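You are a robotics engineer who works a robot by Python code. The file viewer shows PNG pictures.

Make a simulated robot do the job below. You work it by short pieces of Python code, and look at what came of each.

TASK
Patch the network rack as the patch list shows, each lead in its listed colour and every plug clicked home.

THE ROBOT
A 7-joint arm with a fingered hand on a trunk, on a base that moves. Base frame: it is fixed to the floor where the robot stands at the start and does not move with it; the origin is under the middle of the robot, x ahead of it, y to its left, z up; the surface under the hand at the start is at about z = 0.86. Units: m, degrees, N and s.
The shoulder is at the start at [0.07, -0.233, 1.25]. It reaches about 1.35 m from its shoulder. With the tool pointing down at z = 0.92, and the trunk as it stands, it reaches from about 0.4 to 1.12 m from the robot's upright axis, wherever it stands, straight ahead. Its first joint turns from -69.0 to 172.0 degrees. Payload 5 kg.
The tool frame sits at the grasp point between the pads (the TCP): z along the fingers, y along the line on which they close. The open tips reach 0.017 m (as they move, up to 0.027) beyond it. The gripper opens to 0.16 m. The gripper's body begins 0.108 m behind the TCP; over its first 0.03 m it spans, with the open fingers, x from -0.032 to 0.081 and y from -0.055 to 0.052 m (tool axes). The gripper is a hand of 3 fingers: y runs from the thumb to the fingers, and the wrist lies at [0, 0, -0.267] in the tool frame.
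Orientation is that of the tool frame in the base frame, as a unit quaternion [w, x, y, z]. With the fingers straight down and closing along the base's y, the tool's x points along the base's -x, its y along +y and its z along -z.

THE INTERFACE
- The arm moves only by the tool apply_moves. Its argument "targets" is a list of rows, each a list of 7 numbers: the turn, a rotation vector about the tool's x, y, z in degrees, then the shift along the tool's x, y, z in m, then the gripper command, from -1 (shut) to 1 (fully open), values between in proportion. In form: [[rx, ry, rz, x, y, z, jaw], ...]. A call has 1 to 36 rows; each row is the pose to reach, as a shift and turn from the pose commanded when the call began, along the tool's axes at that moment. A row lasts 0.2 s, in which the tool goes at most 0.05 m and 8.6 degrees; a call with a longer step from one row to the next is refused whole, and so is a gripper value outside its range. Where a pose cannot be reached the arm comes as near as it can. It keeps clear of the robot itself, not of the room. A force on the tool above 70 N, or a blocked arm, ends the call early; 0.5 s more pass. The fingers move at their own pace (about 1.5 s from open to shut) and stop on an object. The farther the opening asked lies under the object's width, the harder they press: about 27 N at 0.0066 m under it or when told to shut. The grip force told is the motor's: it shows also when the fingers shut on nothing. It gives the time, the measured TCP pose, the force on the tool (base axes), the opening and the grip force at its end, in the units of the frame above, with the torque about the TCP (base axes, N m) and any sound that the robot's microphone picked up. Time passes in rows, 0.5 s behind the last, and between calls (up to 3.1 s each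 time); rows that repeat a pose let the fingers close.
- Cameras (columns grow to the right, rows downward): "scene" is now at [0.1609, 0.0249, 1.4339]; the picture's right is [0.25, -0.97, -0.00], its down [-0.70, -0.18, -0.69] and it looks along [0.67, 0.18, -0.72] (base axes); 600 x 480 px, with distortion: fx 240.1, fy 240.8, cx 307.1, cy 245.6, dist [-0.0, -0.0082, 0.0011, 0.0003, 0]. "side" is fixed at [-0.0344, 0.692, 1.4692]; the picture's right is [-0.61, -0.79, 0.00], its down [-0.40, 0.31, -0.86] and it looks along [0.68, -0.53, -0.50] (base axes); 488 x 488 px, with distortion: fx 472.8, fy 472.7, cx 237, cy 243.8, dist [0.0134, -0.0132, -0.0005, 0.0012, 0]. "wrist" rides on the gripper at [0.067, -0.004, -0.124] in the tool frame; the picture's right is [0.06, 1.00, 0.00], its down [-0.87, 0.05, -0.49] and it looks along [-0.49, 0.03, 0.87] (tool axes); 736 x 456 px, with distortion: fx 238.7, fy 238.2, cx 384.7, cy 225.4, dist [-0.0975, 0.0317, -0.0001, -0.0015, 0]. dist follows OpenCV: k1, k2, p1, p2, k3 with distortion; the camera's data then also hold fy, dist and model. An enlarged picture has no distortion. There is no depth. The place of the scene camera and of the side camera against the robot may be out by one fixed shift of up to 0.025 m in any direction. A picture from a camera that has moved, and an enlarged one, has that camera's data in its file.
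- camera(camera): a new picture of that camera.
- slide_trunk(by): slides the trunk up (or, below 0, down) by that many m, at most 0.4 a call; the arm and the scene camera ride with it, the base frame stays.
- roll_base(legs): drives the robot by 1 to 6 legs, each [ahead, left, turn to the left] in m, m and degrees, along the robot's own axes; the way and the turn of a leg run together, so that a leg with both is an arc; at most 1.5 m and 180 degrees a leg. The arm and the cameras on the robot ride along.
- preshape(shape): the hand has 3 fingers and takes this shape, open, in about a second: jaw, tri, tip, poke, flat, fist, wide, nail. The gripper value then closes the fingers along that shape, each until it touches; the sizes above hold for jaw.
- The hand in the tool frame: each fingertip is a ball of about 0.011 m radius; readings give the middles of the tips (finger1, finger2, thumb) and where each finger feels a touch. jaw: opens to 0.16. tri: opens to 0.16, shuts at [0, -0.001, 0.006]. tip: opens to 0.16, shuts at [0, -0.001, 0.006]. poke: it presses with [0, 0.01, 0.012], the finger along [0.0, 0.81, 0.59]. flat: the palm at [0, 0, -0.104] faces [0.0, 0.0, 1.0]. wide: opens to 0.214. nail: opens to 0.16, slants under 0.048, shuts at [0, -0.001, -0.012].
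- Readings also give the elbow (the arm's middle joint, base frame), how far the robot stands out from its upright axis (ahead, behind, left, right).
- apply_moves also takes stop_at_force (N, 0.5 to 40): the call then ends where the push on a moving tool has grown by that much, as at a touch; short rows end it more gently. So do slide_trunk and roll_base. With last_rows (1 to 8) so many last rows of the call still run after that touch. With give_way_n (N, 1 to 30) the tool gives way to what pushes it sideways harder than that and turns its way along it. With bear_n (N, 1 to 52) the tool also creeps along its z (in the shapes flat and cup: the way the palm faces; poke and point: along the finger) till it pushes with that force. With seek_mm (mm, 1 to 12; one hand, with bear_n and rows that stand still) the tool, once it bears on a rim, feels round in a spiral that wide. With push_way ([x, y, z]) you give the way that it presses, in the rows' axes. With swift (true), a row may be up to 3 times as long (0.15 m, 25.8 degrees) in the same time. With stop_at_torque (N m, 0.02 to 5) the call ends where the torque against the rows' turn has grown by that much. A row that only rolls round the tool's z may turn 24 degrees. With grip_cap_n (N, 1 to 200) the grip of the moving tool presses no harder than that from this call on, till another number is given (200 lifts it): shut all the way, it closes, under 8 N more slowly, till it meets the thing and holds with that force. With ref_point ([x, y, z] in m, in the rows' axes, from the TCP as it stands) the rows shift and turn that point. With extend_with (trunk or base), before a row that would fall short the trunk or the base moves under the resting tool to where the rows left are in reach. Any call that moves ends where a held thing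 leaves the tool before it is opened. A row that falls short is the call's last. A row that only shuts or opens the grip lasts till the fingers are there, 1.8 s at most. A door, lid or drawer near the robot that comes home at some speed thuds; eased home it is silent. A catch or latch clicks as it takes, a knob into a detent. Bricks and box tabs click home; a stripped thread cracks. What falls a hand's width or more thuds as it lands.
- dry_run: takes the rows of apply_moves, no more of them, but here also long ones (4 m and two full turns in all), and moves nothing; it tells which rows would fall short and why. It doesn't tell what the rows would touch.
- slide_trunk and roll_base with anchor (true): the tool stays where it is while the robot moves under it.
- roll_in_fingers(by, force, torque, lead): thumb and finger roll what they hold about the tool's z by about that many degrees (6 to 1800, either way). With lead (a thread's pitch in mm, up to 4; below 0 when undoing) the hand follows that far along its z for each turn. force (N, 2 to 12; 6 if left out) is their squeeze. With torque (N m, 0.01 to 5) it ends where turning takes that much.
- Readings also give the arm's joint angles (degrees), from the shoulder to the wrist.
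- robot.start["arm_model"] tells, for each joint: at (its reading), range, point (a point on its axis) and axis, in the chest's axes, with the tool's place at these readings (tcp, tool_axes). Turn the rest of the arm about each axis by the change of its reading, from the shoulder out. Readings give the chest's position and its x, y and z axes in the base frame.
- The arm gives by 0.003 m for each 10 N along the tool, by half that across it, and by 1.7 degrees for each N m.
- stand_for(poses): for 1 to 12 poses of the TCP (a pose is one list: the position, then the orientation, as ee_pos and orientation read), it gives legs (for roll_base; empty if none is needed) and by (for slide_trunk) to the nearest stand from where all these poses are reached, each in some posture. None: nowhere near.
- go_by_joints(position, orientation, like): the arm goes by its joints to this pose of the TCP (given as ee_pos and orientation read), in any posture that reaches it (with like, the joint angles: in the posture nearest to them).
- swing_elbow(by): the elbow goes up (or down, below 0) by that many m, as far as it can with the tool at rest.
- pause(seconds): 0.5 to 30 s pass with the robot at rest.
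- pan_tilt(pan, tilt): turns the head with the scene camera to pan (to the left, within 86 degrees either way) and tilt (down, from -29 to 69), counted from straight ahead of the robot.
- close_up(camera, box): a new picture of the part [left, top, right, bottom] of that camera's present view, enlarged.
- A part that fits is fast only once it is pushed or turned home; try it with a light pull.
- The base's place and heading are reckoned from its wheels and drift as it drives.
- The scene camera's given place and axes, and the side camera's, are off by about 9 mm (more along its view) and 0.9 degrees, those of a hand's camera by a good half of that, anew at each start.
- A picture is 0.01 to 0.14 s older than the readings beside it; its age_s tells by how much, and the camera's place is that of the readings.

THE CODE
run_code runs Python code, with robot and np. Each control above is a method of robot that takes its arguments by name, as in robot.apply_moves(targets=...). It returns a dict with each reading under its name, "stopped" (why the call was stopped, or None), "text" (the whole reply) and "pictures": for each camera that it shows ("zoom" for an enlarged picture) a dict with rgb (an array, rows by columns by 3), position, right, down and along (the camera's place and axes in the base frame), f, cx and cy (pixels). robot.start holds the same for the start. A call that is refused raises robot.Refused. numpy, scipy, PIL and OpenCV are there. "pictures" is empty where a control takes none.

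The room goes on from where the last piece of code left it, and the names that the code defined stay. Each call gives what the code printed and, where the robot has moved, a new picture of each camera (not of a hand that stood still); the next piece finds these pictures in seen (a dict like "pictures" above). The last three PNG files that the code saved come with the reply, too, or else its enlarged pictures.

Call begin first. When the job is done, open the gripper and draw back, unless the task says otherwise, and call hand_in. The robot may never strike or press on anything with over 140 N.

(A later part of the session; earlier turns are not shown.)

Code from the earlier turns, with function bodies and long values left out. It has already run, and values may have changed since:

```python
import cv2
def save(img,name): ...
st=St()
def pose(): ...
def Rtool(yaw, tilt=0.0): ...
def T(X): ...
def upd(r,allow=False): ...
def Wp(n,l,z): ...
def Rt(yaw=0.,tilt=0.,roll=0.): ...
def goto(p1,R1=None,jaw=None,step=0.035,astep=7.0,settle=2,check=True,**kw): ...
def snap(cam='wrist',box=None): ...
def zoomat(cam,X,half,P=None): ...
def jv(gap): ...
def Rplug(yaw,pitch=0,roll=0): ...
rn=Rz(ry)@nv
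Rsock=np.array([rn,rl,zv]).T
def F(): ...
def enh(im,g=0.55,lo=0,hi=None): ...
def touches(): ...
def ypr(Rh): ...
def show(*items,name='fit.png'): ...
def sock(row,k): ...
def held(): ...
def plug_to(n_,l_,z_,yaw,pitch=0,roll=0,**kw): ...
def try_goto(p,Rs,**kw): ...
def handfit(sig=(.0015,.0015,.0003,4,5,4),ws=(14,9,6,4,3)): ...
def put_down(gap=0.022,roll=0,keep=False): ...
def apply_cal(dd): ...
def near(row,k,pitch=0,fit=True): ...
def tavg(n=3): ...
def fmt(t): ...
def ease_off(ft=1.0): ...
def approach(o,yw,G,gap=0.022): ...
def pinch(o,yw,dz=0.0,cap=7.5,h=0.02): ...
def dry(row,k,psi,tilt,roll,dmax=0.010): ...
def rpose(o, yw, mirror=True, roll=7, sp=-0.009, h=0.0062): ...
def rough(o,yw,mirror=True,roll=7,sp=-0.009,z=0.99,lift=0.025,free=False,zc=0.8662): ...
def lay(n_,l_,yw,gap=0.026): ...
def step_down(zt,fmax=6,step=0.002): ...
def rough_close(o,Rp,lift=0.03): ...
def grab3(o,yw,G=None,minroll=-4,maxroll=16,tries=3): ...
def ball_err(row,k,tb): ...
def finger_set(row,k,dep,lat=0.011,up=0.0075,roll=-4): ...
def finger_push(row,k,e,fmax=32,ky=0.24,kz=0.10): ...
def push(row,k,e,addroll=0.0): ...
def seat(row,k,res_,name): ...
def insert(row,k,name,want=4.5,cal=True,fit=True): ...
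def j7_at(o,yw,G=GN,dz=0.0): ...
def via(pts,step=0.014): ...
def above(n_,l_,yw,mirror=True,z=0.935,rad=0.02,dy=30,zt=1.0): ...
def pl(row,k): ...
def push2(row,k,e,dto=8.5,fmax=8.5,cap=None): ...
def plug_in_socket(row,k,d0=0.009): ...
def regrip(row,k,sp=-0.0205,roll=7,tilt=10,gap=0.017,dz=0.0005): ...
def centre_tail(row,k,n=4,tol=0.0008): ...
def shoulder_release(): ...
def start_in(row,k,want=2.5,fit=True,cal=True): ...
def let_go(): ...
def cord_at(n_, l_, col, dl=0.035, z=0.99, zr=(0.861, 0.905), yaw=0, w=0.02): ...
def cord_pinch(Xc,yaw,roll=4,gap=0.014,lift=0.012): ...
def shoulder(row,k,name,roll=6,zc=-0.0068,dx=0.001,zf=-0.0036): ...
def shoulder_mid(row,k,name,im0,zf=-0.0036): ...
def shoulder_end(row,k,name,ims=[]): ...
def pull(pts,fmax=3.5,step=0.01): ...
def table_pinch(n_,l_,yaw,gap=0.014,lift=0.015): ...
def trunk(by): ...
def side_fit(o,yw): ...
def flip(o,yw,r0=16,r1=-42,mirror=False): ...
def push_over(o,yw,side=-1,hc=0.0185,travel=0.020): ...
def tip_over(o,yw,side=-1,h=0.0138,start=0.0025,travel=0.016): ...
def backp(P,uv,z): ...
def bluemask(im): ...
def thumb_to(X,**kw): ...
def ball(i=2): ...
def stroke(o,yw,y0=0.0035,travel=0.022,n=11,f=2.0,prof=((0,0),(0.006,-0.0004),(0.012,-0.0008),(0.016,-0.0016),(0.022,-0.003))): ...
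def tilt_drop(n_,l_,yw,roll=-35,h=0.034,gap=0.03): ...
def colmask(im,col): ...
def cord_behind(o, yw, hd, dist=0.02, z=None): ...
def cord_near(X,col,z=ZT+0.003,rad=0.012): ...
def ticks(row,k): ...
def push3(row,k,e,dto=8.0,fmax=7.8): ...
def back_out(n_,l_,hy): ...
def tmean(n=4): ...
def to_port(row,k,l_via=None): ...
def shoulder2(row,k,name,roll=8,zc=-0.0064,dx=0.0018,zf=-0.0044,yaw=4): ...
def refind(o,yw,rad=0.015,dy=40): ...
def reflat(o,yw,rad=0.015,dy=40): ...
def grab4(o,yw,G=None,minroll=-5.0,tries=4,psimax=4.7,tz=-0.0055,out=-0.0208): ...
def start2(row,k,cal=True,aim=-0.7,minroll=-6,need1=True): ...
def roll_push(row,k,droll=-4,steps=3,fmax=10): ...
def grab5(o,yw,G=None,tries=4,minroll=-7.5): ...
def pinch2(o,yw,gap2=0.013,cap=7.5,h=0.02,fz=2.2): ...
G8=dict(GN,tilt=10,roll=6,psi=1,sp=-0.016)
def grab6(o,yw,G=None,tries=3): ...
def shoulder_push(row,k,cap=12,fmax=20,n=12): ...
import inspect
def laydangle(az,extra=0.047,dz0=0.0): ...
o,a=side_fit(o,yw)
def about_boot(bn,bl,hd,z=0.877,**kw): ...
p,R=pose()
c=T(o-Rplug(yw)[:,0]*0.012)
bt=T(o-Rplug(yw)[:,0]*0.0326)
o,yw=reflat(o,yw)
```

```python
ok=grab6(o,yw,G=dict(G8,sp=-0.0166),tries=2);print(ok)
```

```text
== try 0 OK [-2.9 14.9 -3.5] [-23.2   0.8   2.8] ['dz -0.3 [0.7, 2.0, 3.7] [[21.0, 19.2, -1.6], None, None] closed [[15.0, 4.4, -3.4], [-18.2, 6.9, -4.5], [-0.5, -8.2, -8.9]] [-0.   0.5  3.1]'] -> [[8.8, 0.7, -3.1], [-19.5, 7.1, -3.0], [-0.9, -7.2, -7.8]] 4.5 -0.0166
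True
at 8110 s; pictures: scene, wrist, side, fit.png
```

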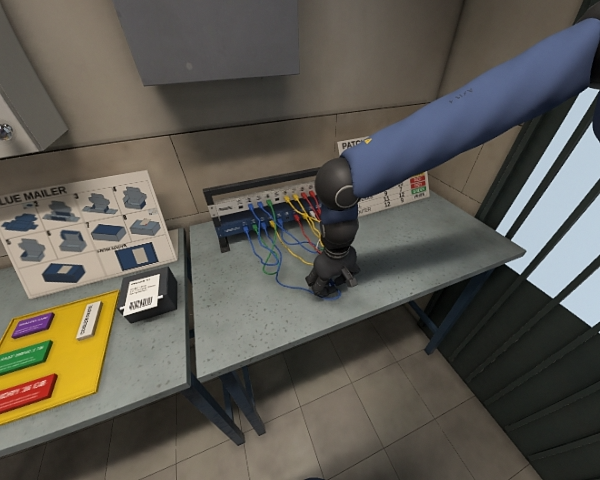

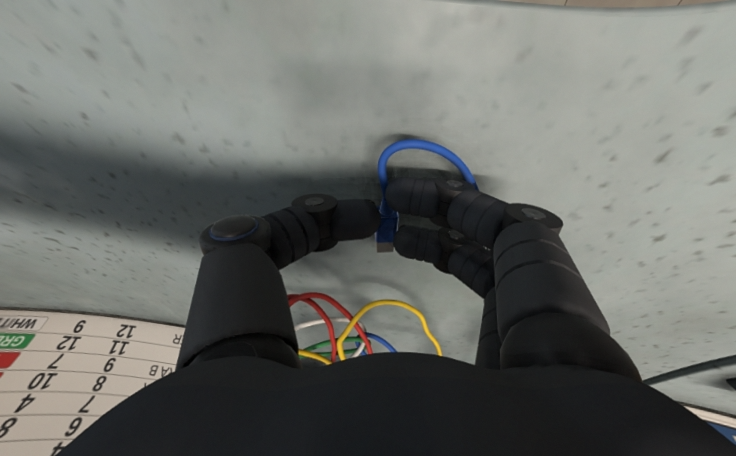

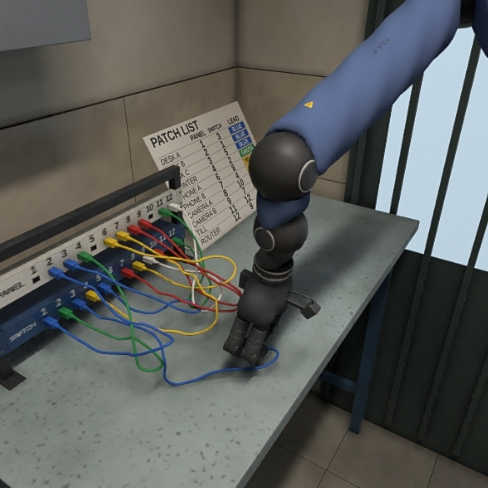

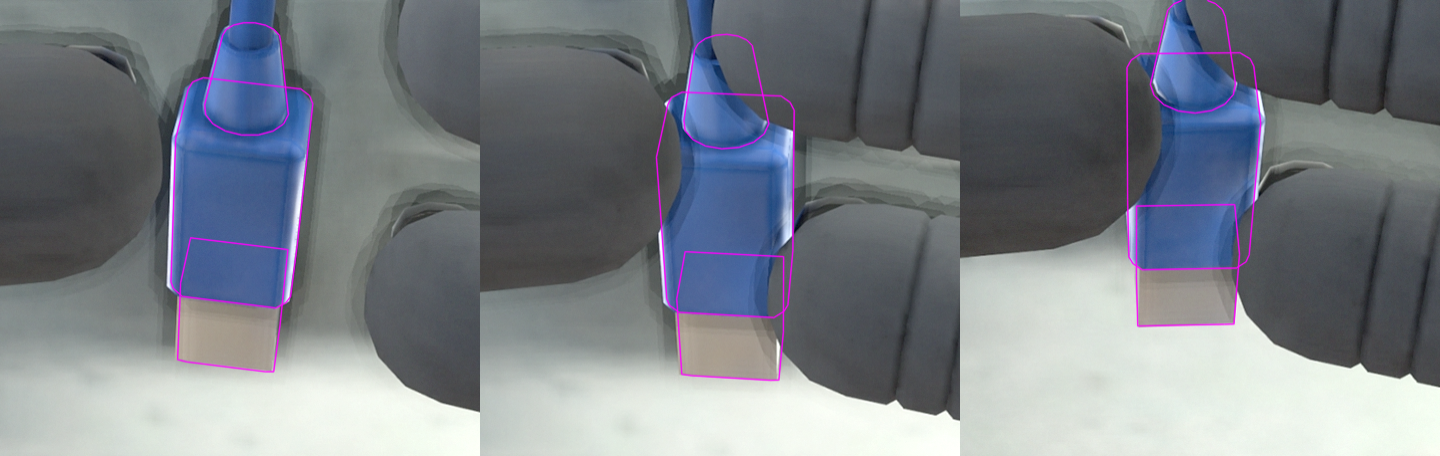

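```python
plug_to(0.555,0.125,0.93,0,step=0.012,settle=1,stop_at_force=4);print(fmt(touches()));a=handfit()
assert sum(t is not None for t in touches())>=2 and ypr(st.Rh)[1]<20
plug_to(0.60,0.16,1.01,5,step=0.012,settle=1,stop_at_force=4);print(fmt(touches()));b=handfit()
show(a,b)
```

```text
[[8.5, 1.7, -3.2], [-19.6, 7.8, -2.6], [-0.8, -6.7, -8.1]]
in hand d mm [-0.2  0.2  0.3] ypr [-0.5 -0.1 -1.8] rms 0.75 score 101 sd [0.2 0.  0.3 0.2 0.3 0.7]
oh [-23.3   0.8   2.8] psi,tilt,roll [-2.9 15.  -5.4] 5.2 [[-32.2, 2.0, -2.4], [-4.8, 6.7, 4.9], [-24.7, -7.2, 4.0]]
[[9.2, 1.1, -1.9], [-21.7, 7.7, -2.6], [-0.6, -6.9, -7.1]]
in hand d mm [-0.1 -0.   0.3] ypr [-0.3  0.5 -1. ] rms 0.70 score 93 sd [0.2 0.  0.3 0.2 0.3 0.7]
oh [-23.3   0.6   2.6] psi,tilt,roll [-2.9 14.4 -6.4] 5.3 [[-32.6, 1.6, -3.7], [-2.7, 6.6, 5.4], [-24.6, -7.4, 2.9]]
at 8117 s; pictures: scene, wrist, side, fit.png
```

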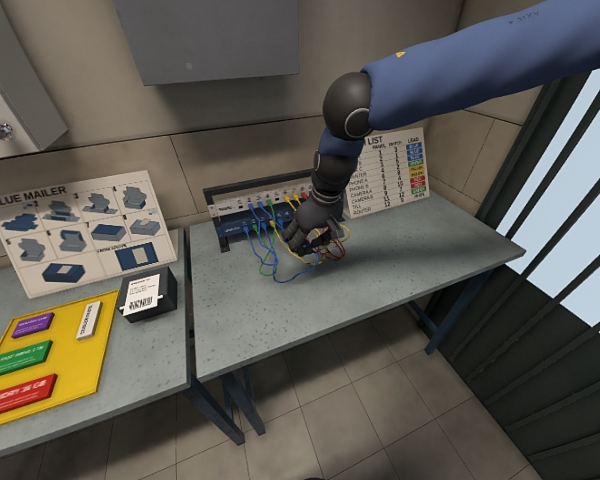

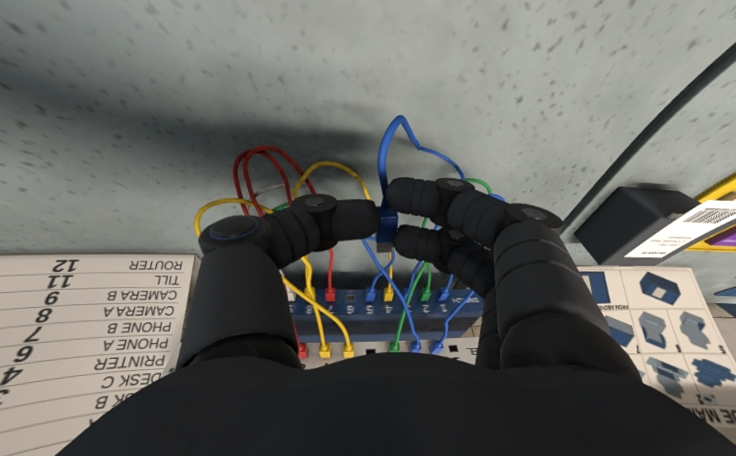

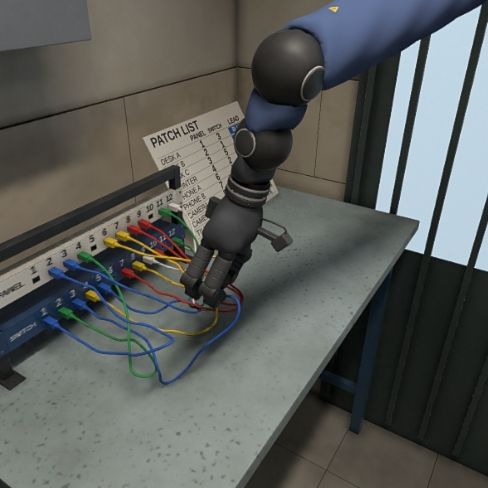

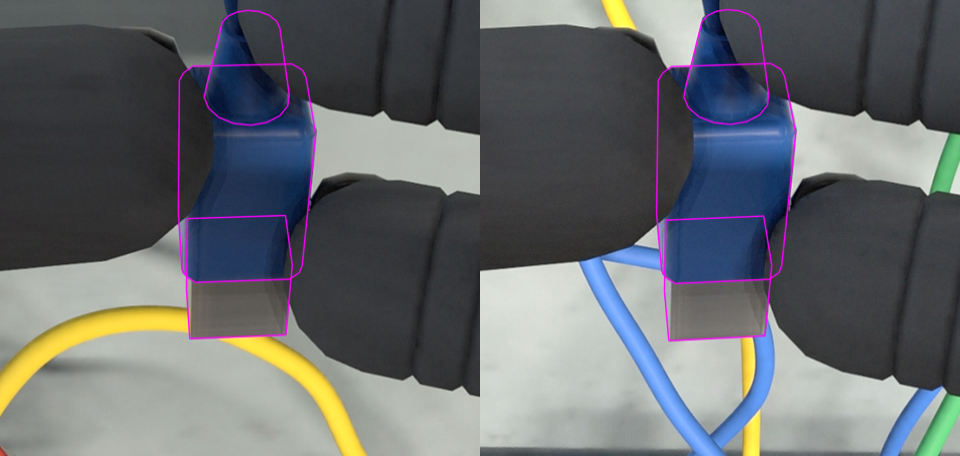

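```python
l1=pl('P',1)[1]
plug_to(0.68,0.21,1.05,10,step=0.012,settle=0,stop_at_force=4);held()
plug_to(0.745,l1-0.012,1.050,5,step=0.012,settle=0,stop_at_force=4);held()
plug_to(0.776,l1,1.034,0,step=0.008,settle=2,stop_at_force=4);upd(robot.pause(seconds=0.6))
print(F(),fmt(touches()));show(handfit())
```

```text
[-0.2  0.2 -0.3] [[8.7, 0.6, -1.2], [-20.8, 7.4, -2.0], [-1.7, -7.3, -7.0]]
in hand d mm [ 0.2 -0.3  0. ] ypr [ 0.9  0.7 -0.3] rms 0.58 score 79 sd [0.2 0.1 0.3 0.2 0.3 0.7]
oh [-23.1   0.6   2.4] psi,tilt,roll [-3.8 13.7 -6.6] 5.4 [[-31.7, 1.6, -4.0], [-3.1, 6.4, 4.5], [-23.3, -7.4, 3.1]]
at 8129 s; pictures: scene, wrist, side, fit.png
```

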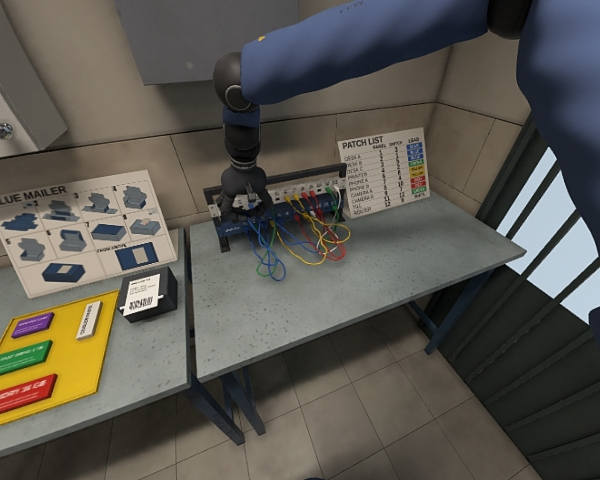

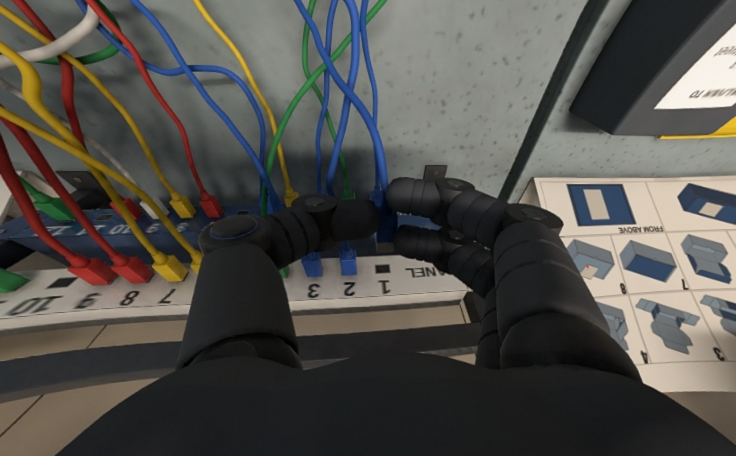

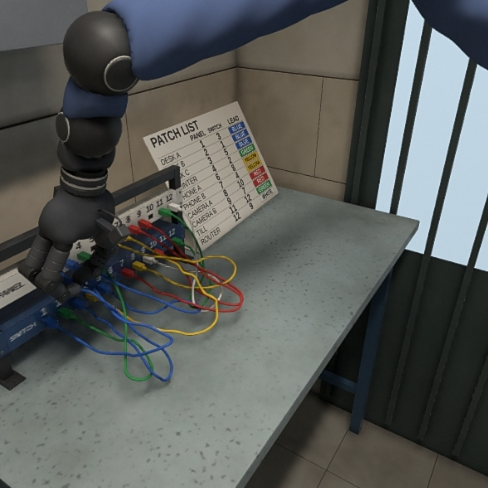

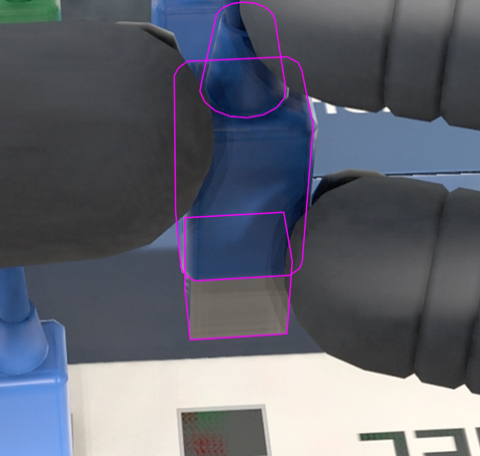

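```python
why=start2('P',1,aim=-2,minroll=-13,need1=False);print(why,F(),fmt(touches()))
```

```text
in hand d mm [-0. -0.  0.] ypr [ 0. -0. -0.] rms 0.58 score 80 sd [0.2 0.1 0.3 0.2 0.3 0.7]
oh [-23.1   0.6   2.4] psi,tilt,roll [-3.8 13.7 -6.6] 5.4 [[-31.7, 1.6, -4.0], [-3.1, 6.4, 4.5], [-23.3, -7.4, 3.1]]
e [-1.7  0.1  0. ] [-2.2  0.4 -1. ] [-2.  13.1 -7.5] [[9.0, 0.6, -1.0], [-20.7, 7.1, -1.7], [-0.1, -6.5, -4.6]]
e [-1.8  0.6  0.6] [ 0.3  0.5 -2.1]
-0.9:[-1.1, -0.1, 0.3] 0.1:[-1.5, 0.7, 0.8] 1.3:[-0.7, -0.9, 1.0] 1.9:[-3.4, 0.2, 0.8] 2.6:[-5.6, 1.1, 1.6] 3.8:[-5.1, -0.2, 1.5] 5.0:[-4.5, 1.0, 1.4] 6.1:[-4.6, 1.4, 0.7] 6.5:[-8.1, 0.3, 1.1] [[9.9, 1.0, -0.8], [-18.8, 6.5, -1.6], [-2.1, -13.0, -4.9]] force
force [-8.1  0.3  1.1] [[9.9, 1.0, -0.8], [-18.8, 6.5, -1.6], [-2.1, -13.0, -4.9]]
at 8165 s; pictures: scene, wrist, side, fit.png
```

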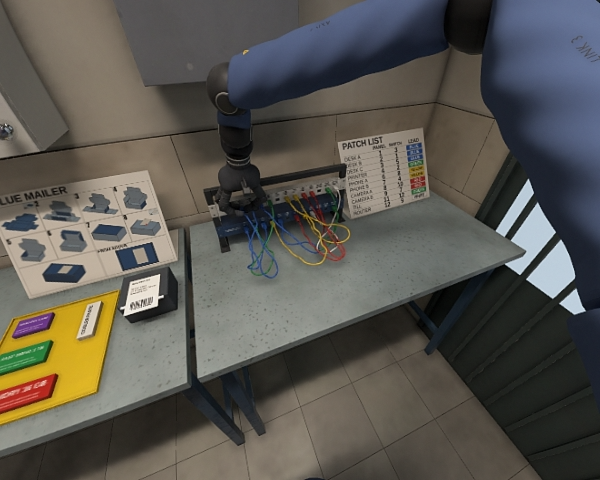

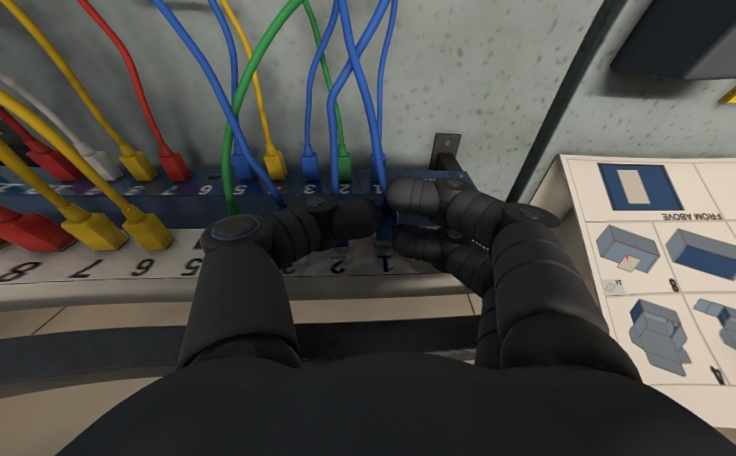

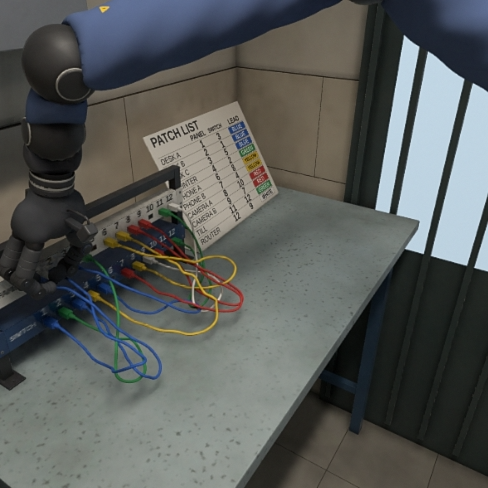

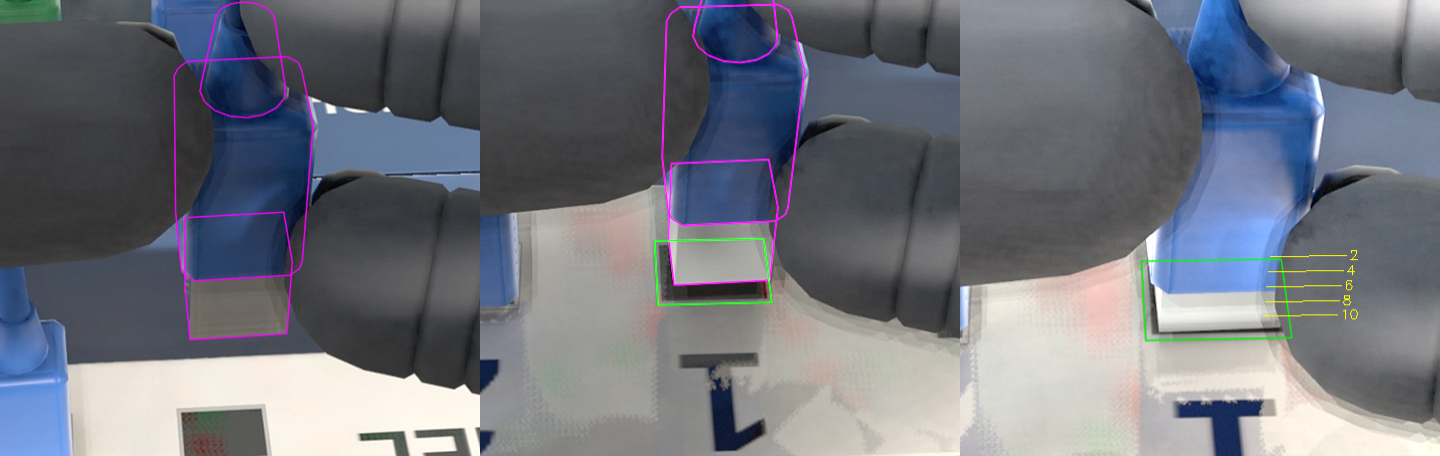

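```python
roll_push('P',1,droll=-4,steps=2)
```

```text
rolled [-4.5 -0.3 -0.1] [[8.9, 1.0, -1.3], [-14.6, 5.7, -1.6], [-1.1, -8.0, -6.2]]
[-6.2 -0.2  0. ] [[8.5, 0.8, -0.8], [-14.6, 6.0, -1.6], [-1.5, -7.8, -6.0]]
[-9.6 -0.1 -0.4] [[9.3, 0.9, -1.0], [-16.6, 6.2, -2.3], [-1.0, -10.4, -6.0]]
at 8169 s; pictures: scene, wrist, side, fit.png
```

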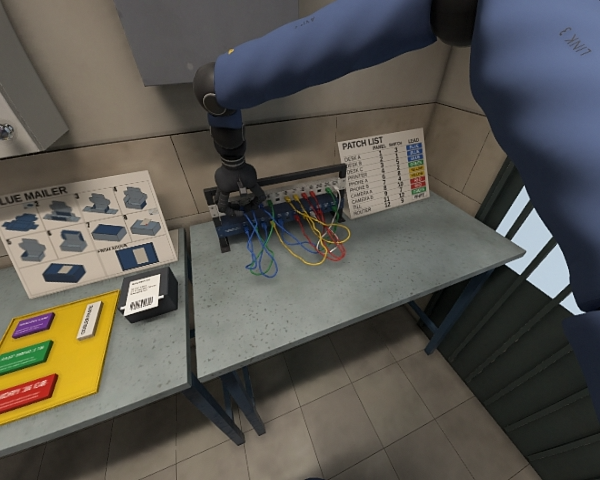

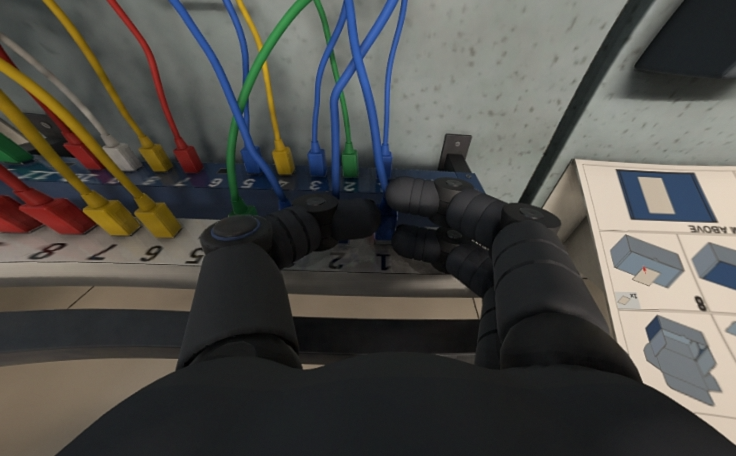

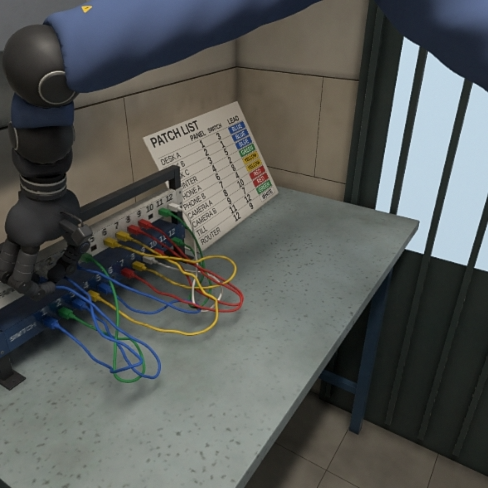

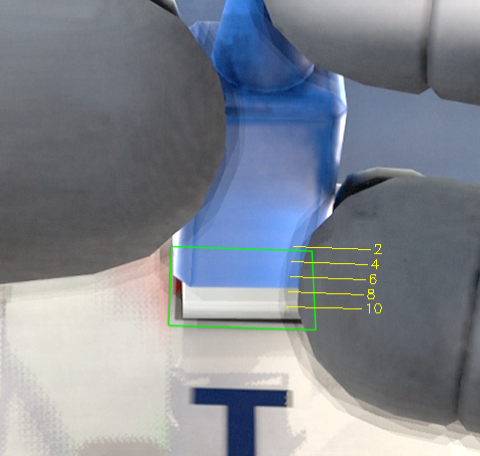

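```python
let_go(); print(shoulder2('P',1,'P1',roll=9,zc=-0.0062,zf=-0.0042))
```

```text
tail [-28.7   0.8  -2.2] dep 8.2
want [-26.9   1.3  -6.2] at [-26.    2.2  -6.3] [-1.5  0.5  0.4] [None, None, [-2.9, -27.1, -7.4]]
closed [-1.4 -0.9  1.5] [None, [-10.1, 3.2, -4.7], [-3.5, -12.1, -12.6]]
  tail [-29.6   2.8  -2.2] c [-26.    2.   -6.1] [-1.4 -0.9  1.5] [None, [-10.1, 3.2, -4.7], [-3.5, -12.1, -12.6]]
  tail [-29.5   0.7  -2.2] c [-26.2   0.1  -5.6] [-0.3  1.5  1.1] [None, [-11.8, 5.0, -6.5], [-3.7, -12.5, -10.8]]
  tail [-30.   -0.2  -0.4] c [-26.4  -0.9  -4.7] [-1.7  0.7  0.5] [None, [-12.7, 3.9, -7.5], [-3.8, -13.0, -10.9]]
  >> heard: snap
[-4.1, 0.6, 0.7] [-4.7, 0.7, 0.8] [-5.9, -0.3, 1.1] [-9.3, -0.2, 0.7] [-12.3, -0.4, 1.2] [-15.0, 0.1, 1.9] [-16.0, 0.7, 0.4] [-19.8, -0.6, 0.2] [-21.2, -0.6, 2.2] [-20.8, -0.4, 2.4] [-21.3, -0.1, 2.7] [-19.1, 0.1, 3.4] SNAP [None, [-13.1, 5.1, -7.6], [-1.7, -15.7, -10.4]] True
rack n=6 dt [-0.4 -2.9 -0.6] rms 0.11 | depth 13.0 [-0.2 -0.1] [ 0.2 -1.4  0.1] rms 0.71 sc 118
OK ['S12', 'S10', 'S5', 'S9', 'S8', 'P12', 'S7', 'P9', 'S4', 'P8', 'P7', 'S3', 'S2', 'P6', 'P11', 'P4', 'S1', 'P3', 'P2', 'P1']
None
at 8214 s; pictures: scene, wrist, side, fit.png
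```

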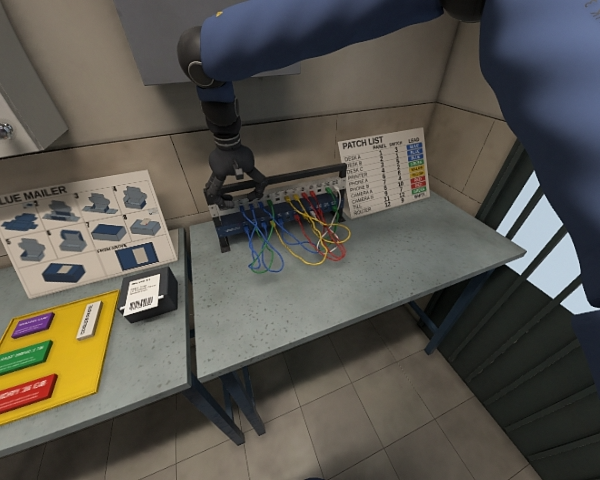

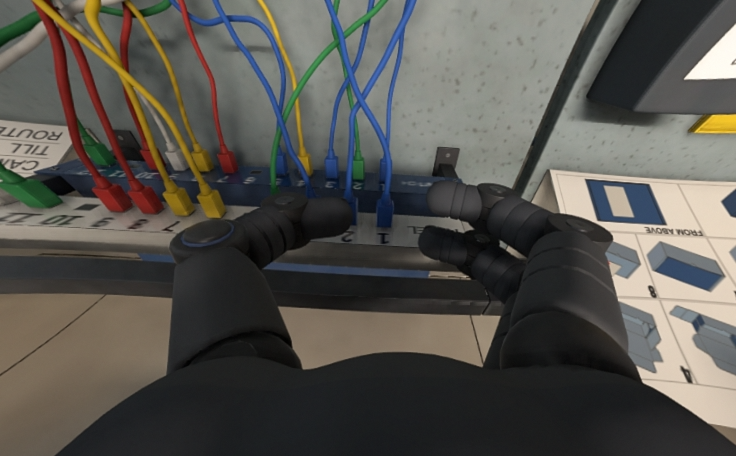

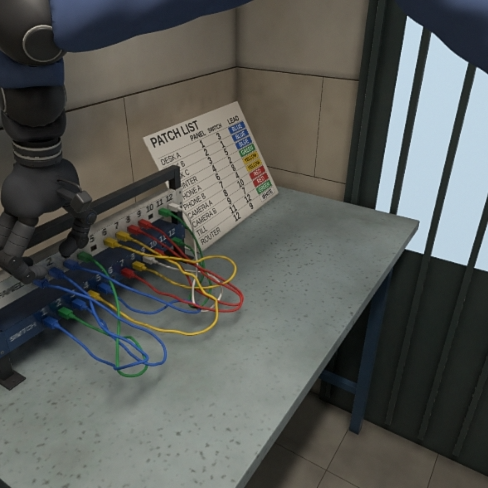

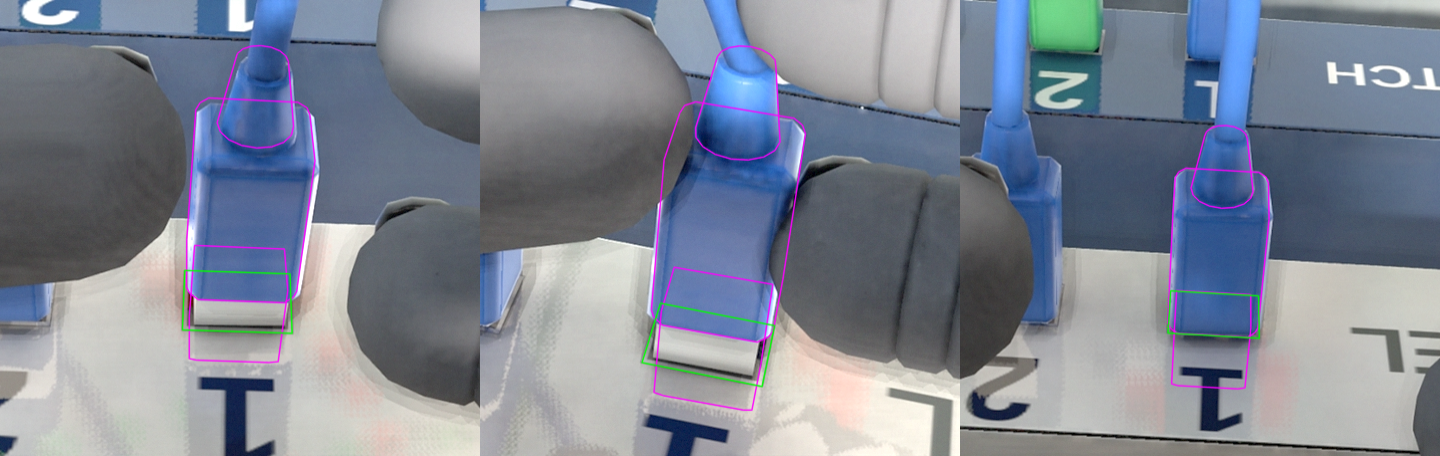

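```python
ports={'P':[1,2,3,4,6,7,8,9,11,12],'S':[1,2,3,4,5,7,8,9,10,12]}
shots={}
def sweep(ks,dz=0.065,dn=-0.05):
    for k in ks:
        c=sock('P',k);goto(c+Rsock@[dn,0,dz],Rsock@Rtool(0,4),jaw=jv(0.07),step=0.02,settle=3,stop_at_force=5);upd(robot.pause(seconds=0.6))
        W=snap()
        for row in 'PS':
            if k in ports[row]:
                Z=zoomat('wrist',sock(row,k)-rn*0.008,44 if row=='P' else 38,W);im=enh(Z['rgb'],0.7).copy()
                im=cv2.resize(im,(288,274),interpolation=cv2.INTER_AREA);cv2.putText(im,row+str(k),(4,22),0,0.7,(255,0,255),2);shots[row+str(k)]=im
sweep(range(1,13))
for row in 'PS':
    ims=[shots[row+str(k)] for k in ports[row]]
    save(np.vstack([np.hstack(ims[:5]),np.hstack(ims[5:])]),'all%s.png'%row)
```

```text
at 8246 s; pictures: scene, wrist, side, allP.png, allS.png
```

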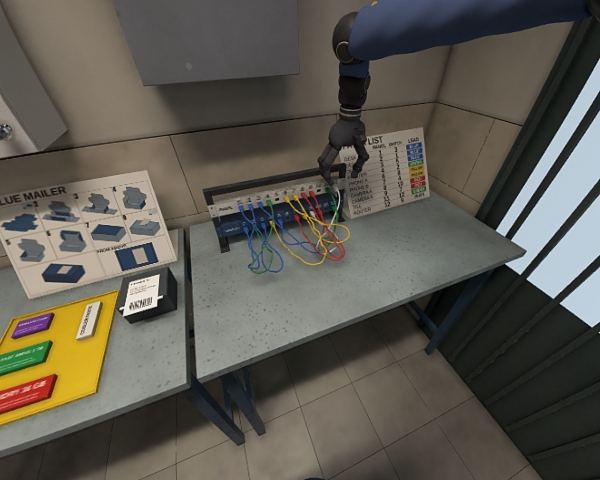

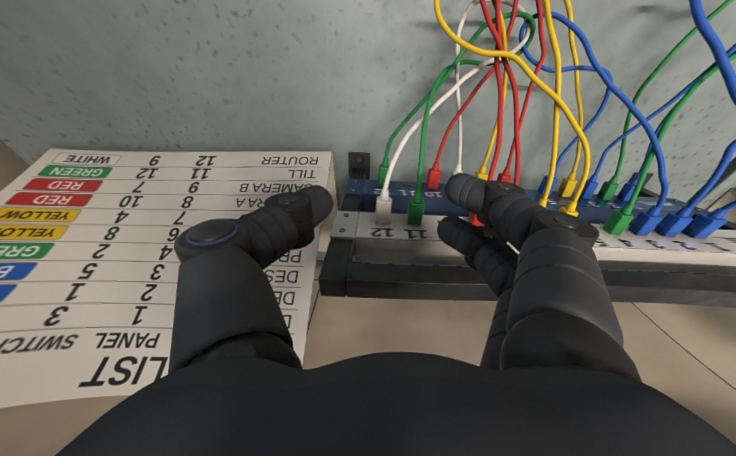

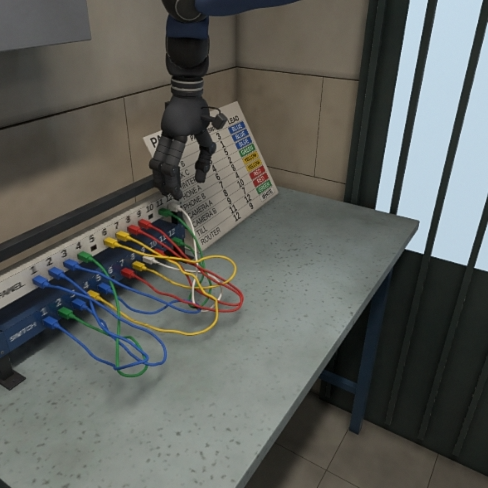

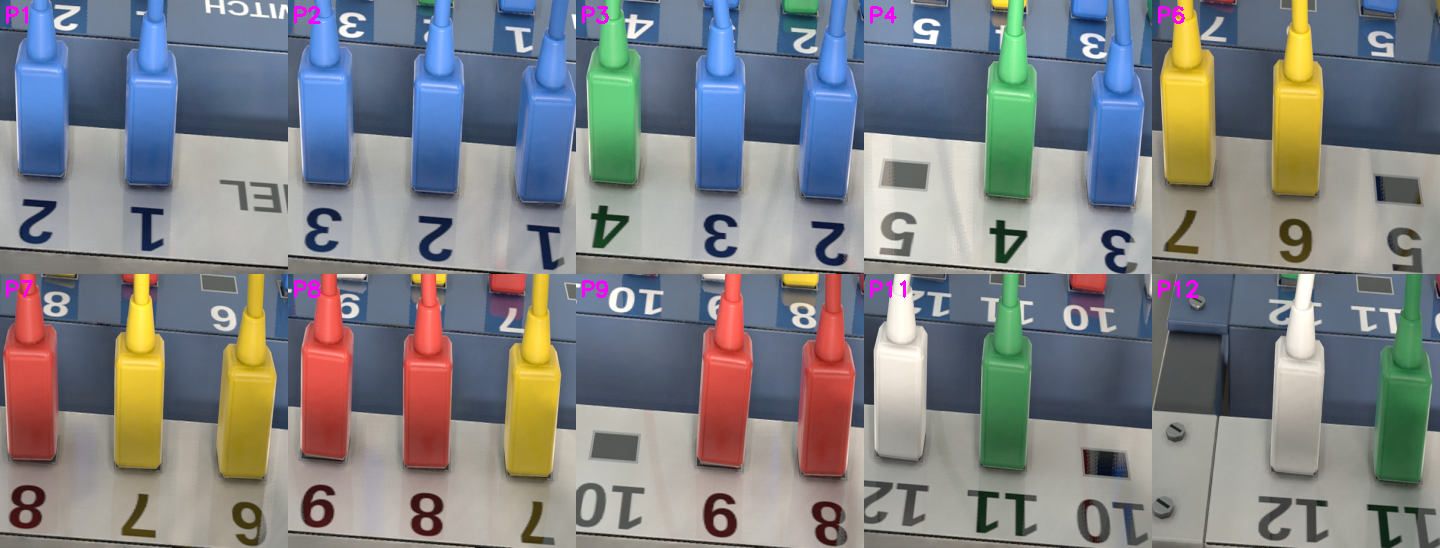

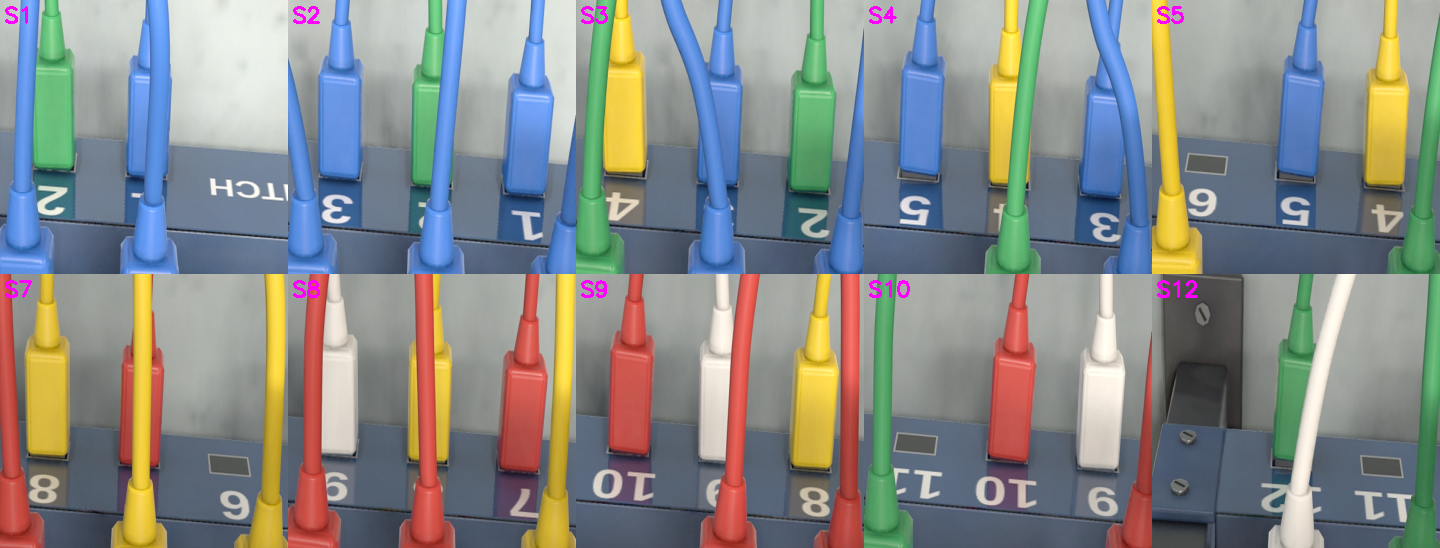

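```python
def look_S(k,dl=0.0,dz=0.055,dn=-0.055,tilt=2,w=26):
    c=sock('P',k);goto(c+Rsock@[dn,dl,dz],Rsock@Rtool(0,tilt),jaw=jv(0.07),step=0.02,settle=3,stop_at_force=4);upd(robot.pause(seconds=0.6))
    W=snap();Z=zoomat('wrist',sock('S',k)-rn*0.006,w,W);return enh(Z['rgb'],0.6)
a=look_S(12,-0.012);b=look_S(10,0.0);c=look_S(5,0.0)
show(a,b,c)
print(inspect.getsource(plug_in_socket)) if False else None
```

```text
at 8259 s; pictures: scene, wrist, side, fit.png
```

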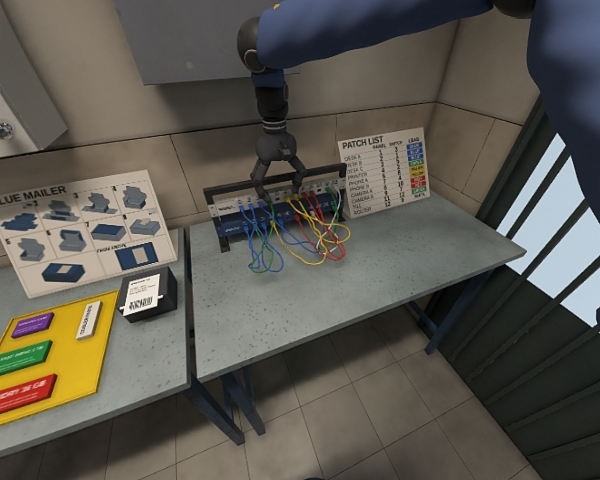

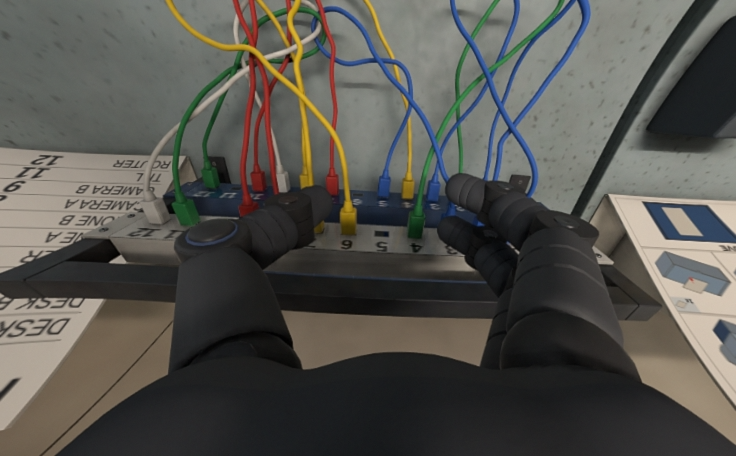

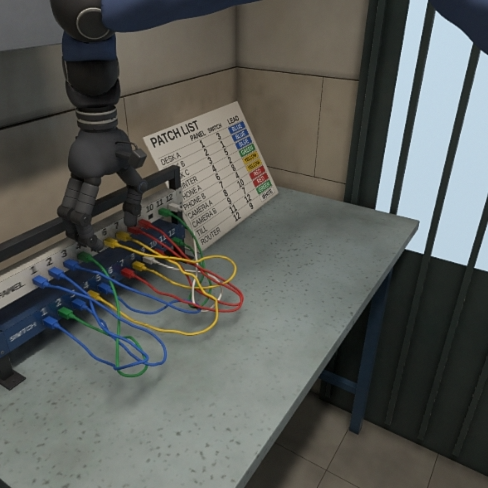

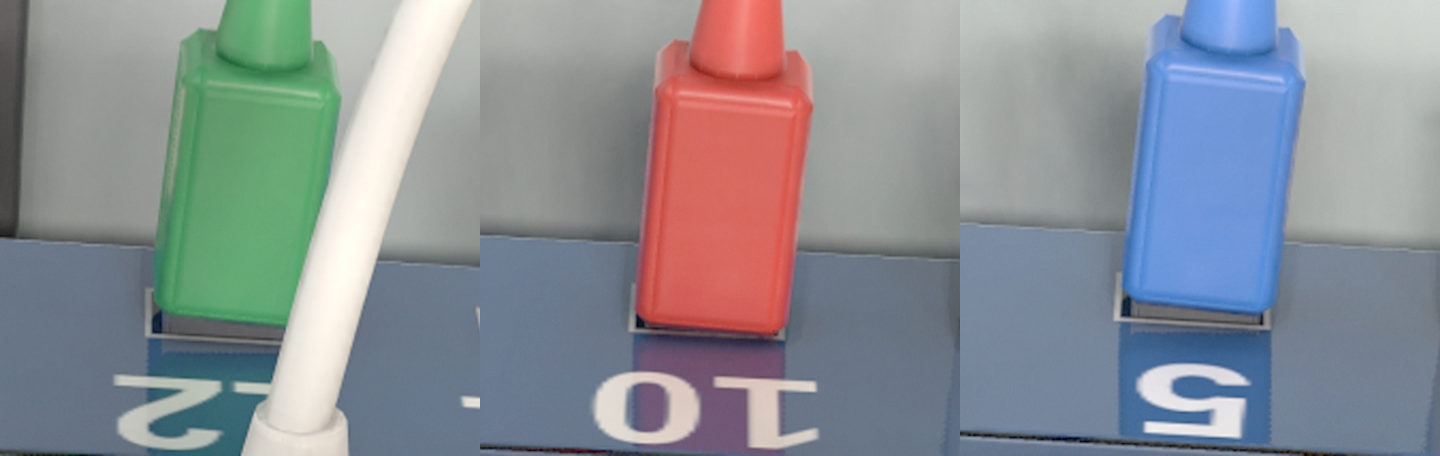

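```python
p,R=pose();goto(Wp(0.70,0.10,1.12),R,settle=0)
goto(Wp(0.60,-0.15,1.05),Rt(0,0,0),jaw=1,settle=2)
r=upd(robot.preshape(shape='poke'));print(r['text'])
upd(robot.pause(seconds=1.0));print(st.r['fingertips'],st.r['finger_gap'])
p,R=pose();X=p+[0,0,0.07]
show(enh(zoomat('side',X,130)['rgb'],0.7),enh(zoomat('scene',X,130)['rgb'],0.7))
```

```text
clock: 8265.4
ee_pos: [0.6162, 0.0571, 1.0488]
orientation: [0.0, -0.167, 0.986, 0.0]
force: [-0.5, 0.3, -0.5]
moment: [0.01, 0.0, 0.04]
finger_gap: 0.0
gripper_force: 0.1
shape: poke
fingertips: [[0.0152, 0.0256, -0.0176], [-0.0157, 0.024, -0.0193], [0.0005, 0.031, -0.0165]]
joint angles: [130.4, 46.6, -131.7, 104.4, -73.6, 23.0, 37.3]
elbow: [0.2854, -0.2108, 1.5023]
trunk travel left (down, up): [-0.649, 0.291]
robot x, y, heading: [-0.1614, 0.372, 5.2]
stands out: [0.811, 0.28, 0.28, 0.73]
chest position: [-0.1589, 0.3665, 1.2581]
chest axes: [[0.9957, 0.0926, -0.0042], [-0.0925, 0.9957, 0.0047], [0.0046, -0.0043, 1.0]]
head pan, tilt: [-8.0, 42.0]
stops so far: 1
[[0.0151, 0.0245, -0.0216], [-0.0153, 0.0239, -0.021], [-0.0006, 0.0287, -0.0193]] 0.0
at 8266 s; pictures: scene, wrist, side, fit.png
```

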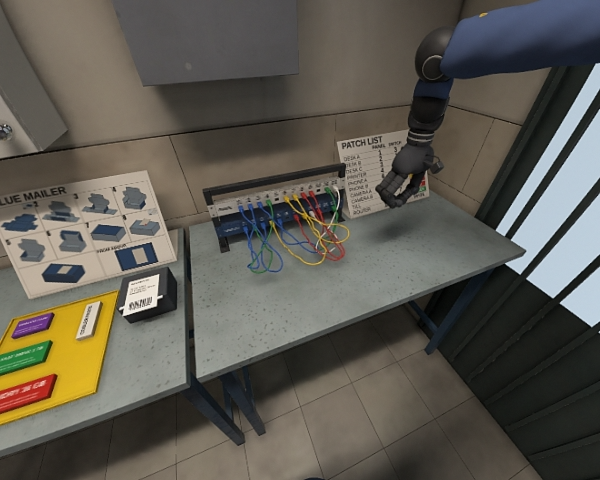

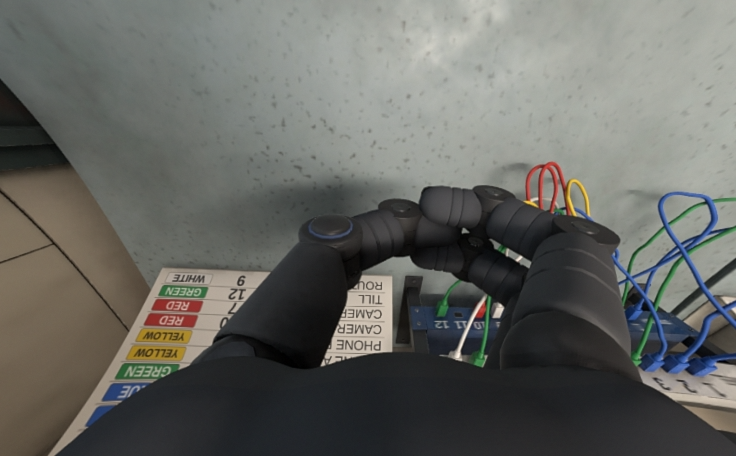

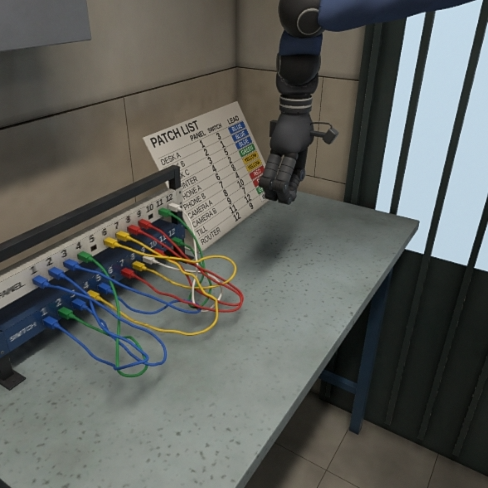

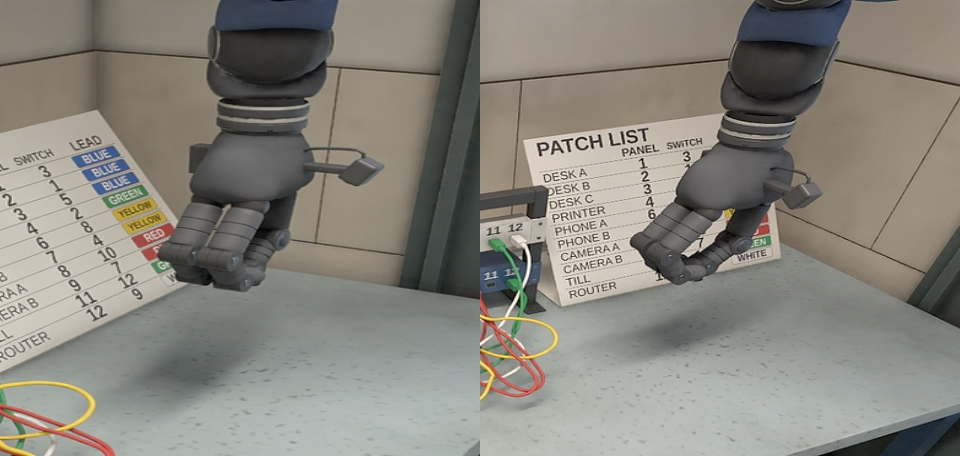

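```python
r=upd(robot.preshape(shape='jaw'));upd(robot.pause(seconds=1.0));print(st.r['fingertips'],st.r['finger_gap'],st.r['gripper_force'])
st.jaw=1
p,R=pose();X=p+[0,0,0.07]
show(enh(zoomat('side',X,150)['rgb'],0.7),enh(zoomat('scene',X,130)['rgb'],0.7))
```

```text
[[0.0151, 0.0903, 0.0054], [-0.015, 0.0909, 0.0065], [-0.0006, -0.0922, 0.0055]] 0.1591 0.1
at 8268 s; pictures: scene, wrist, side, fit.png
```

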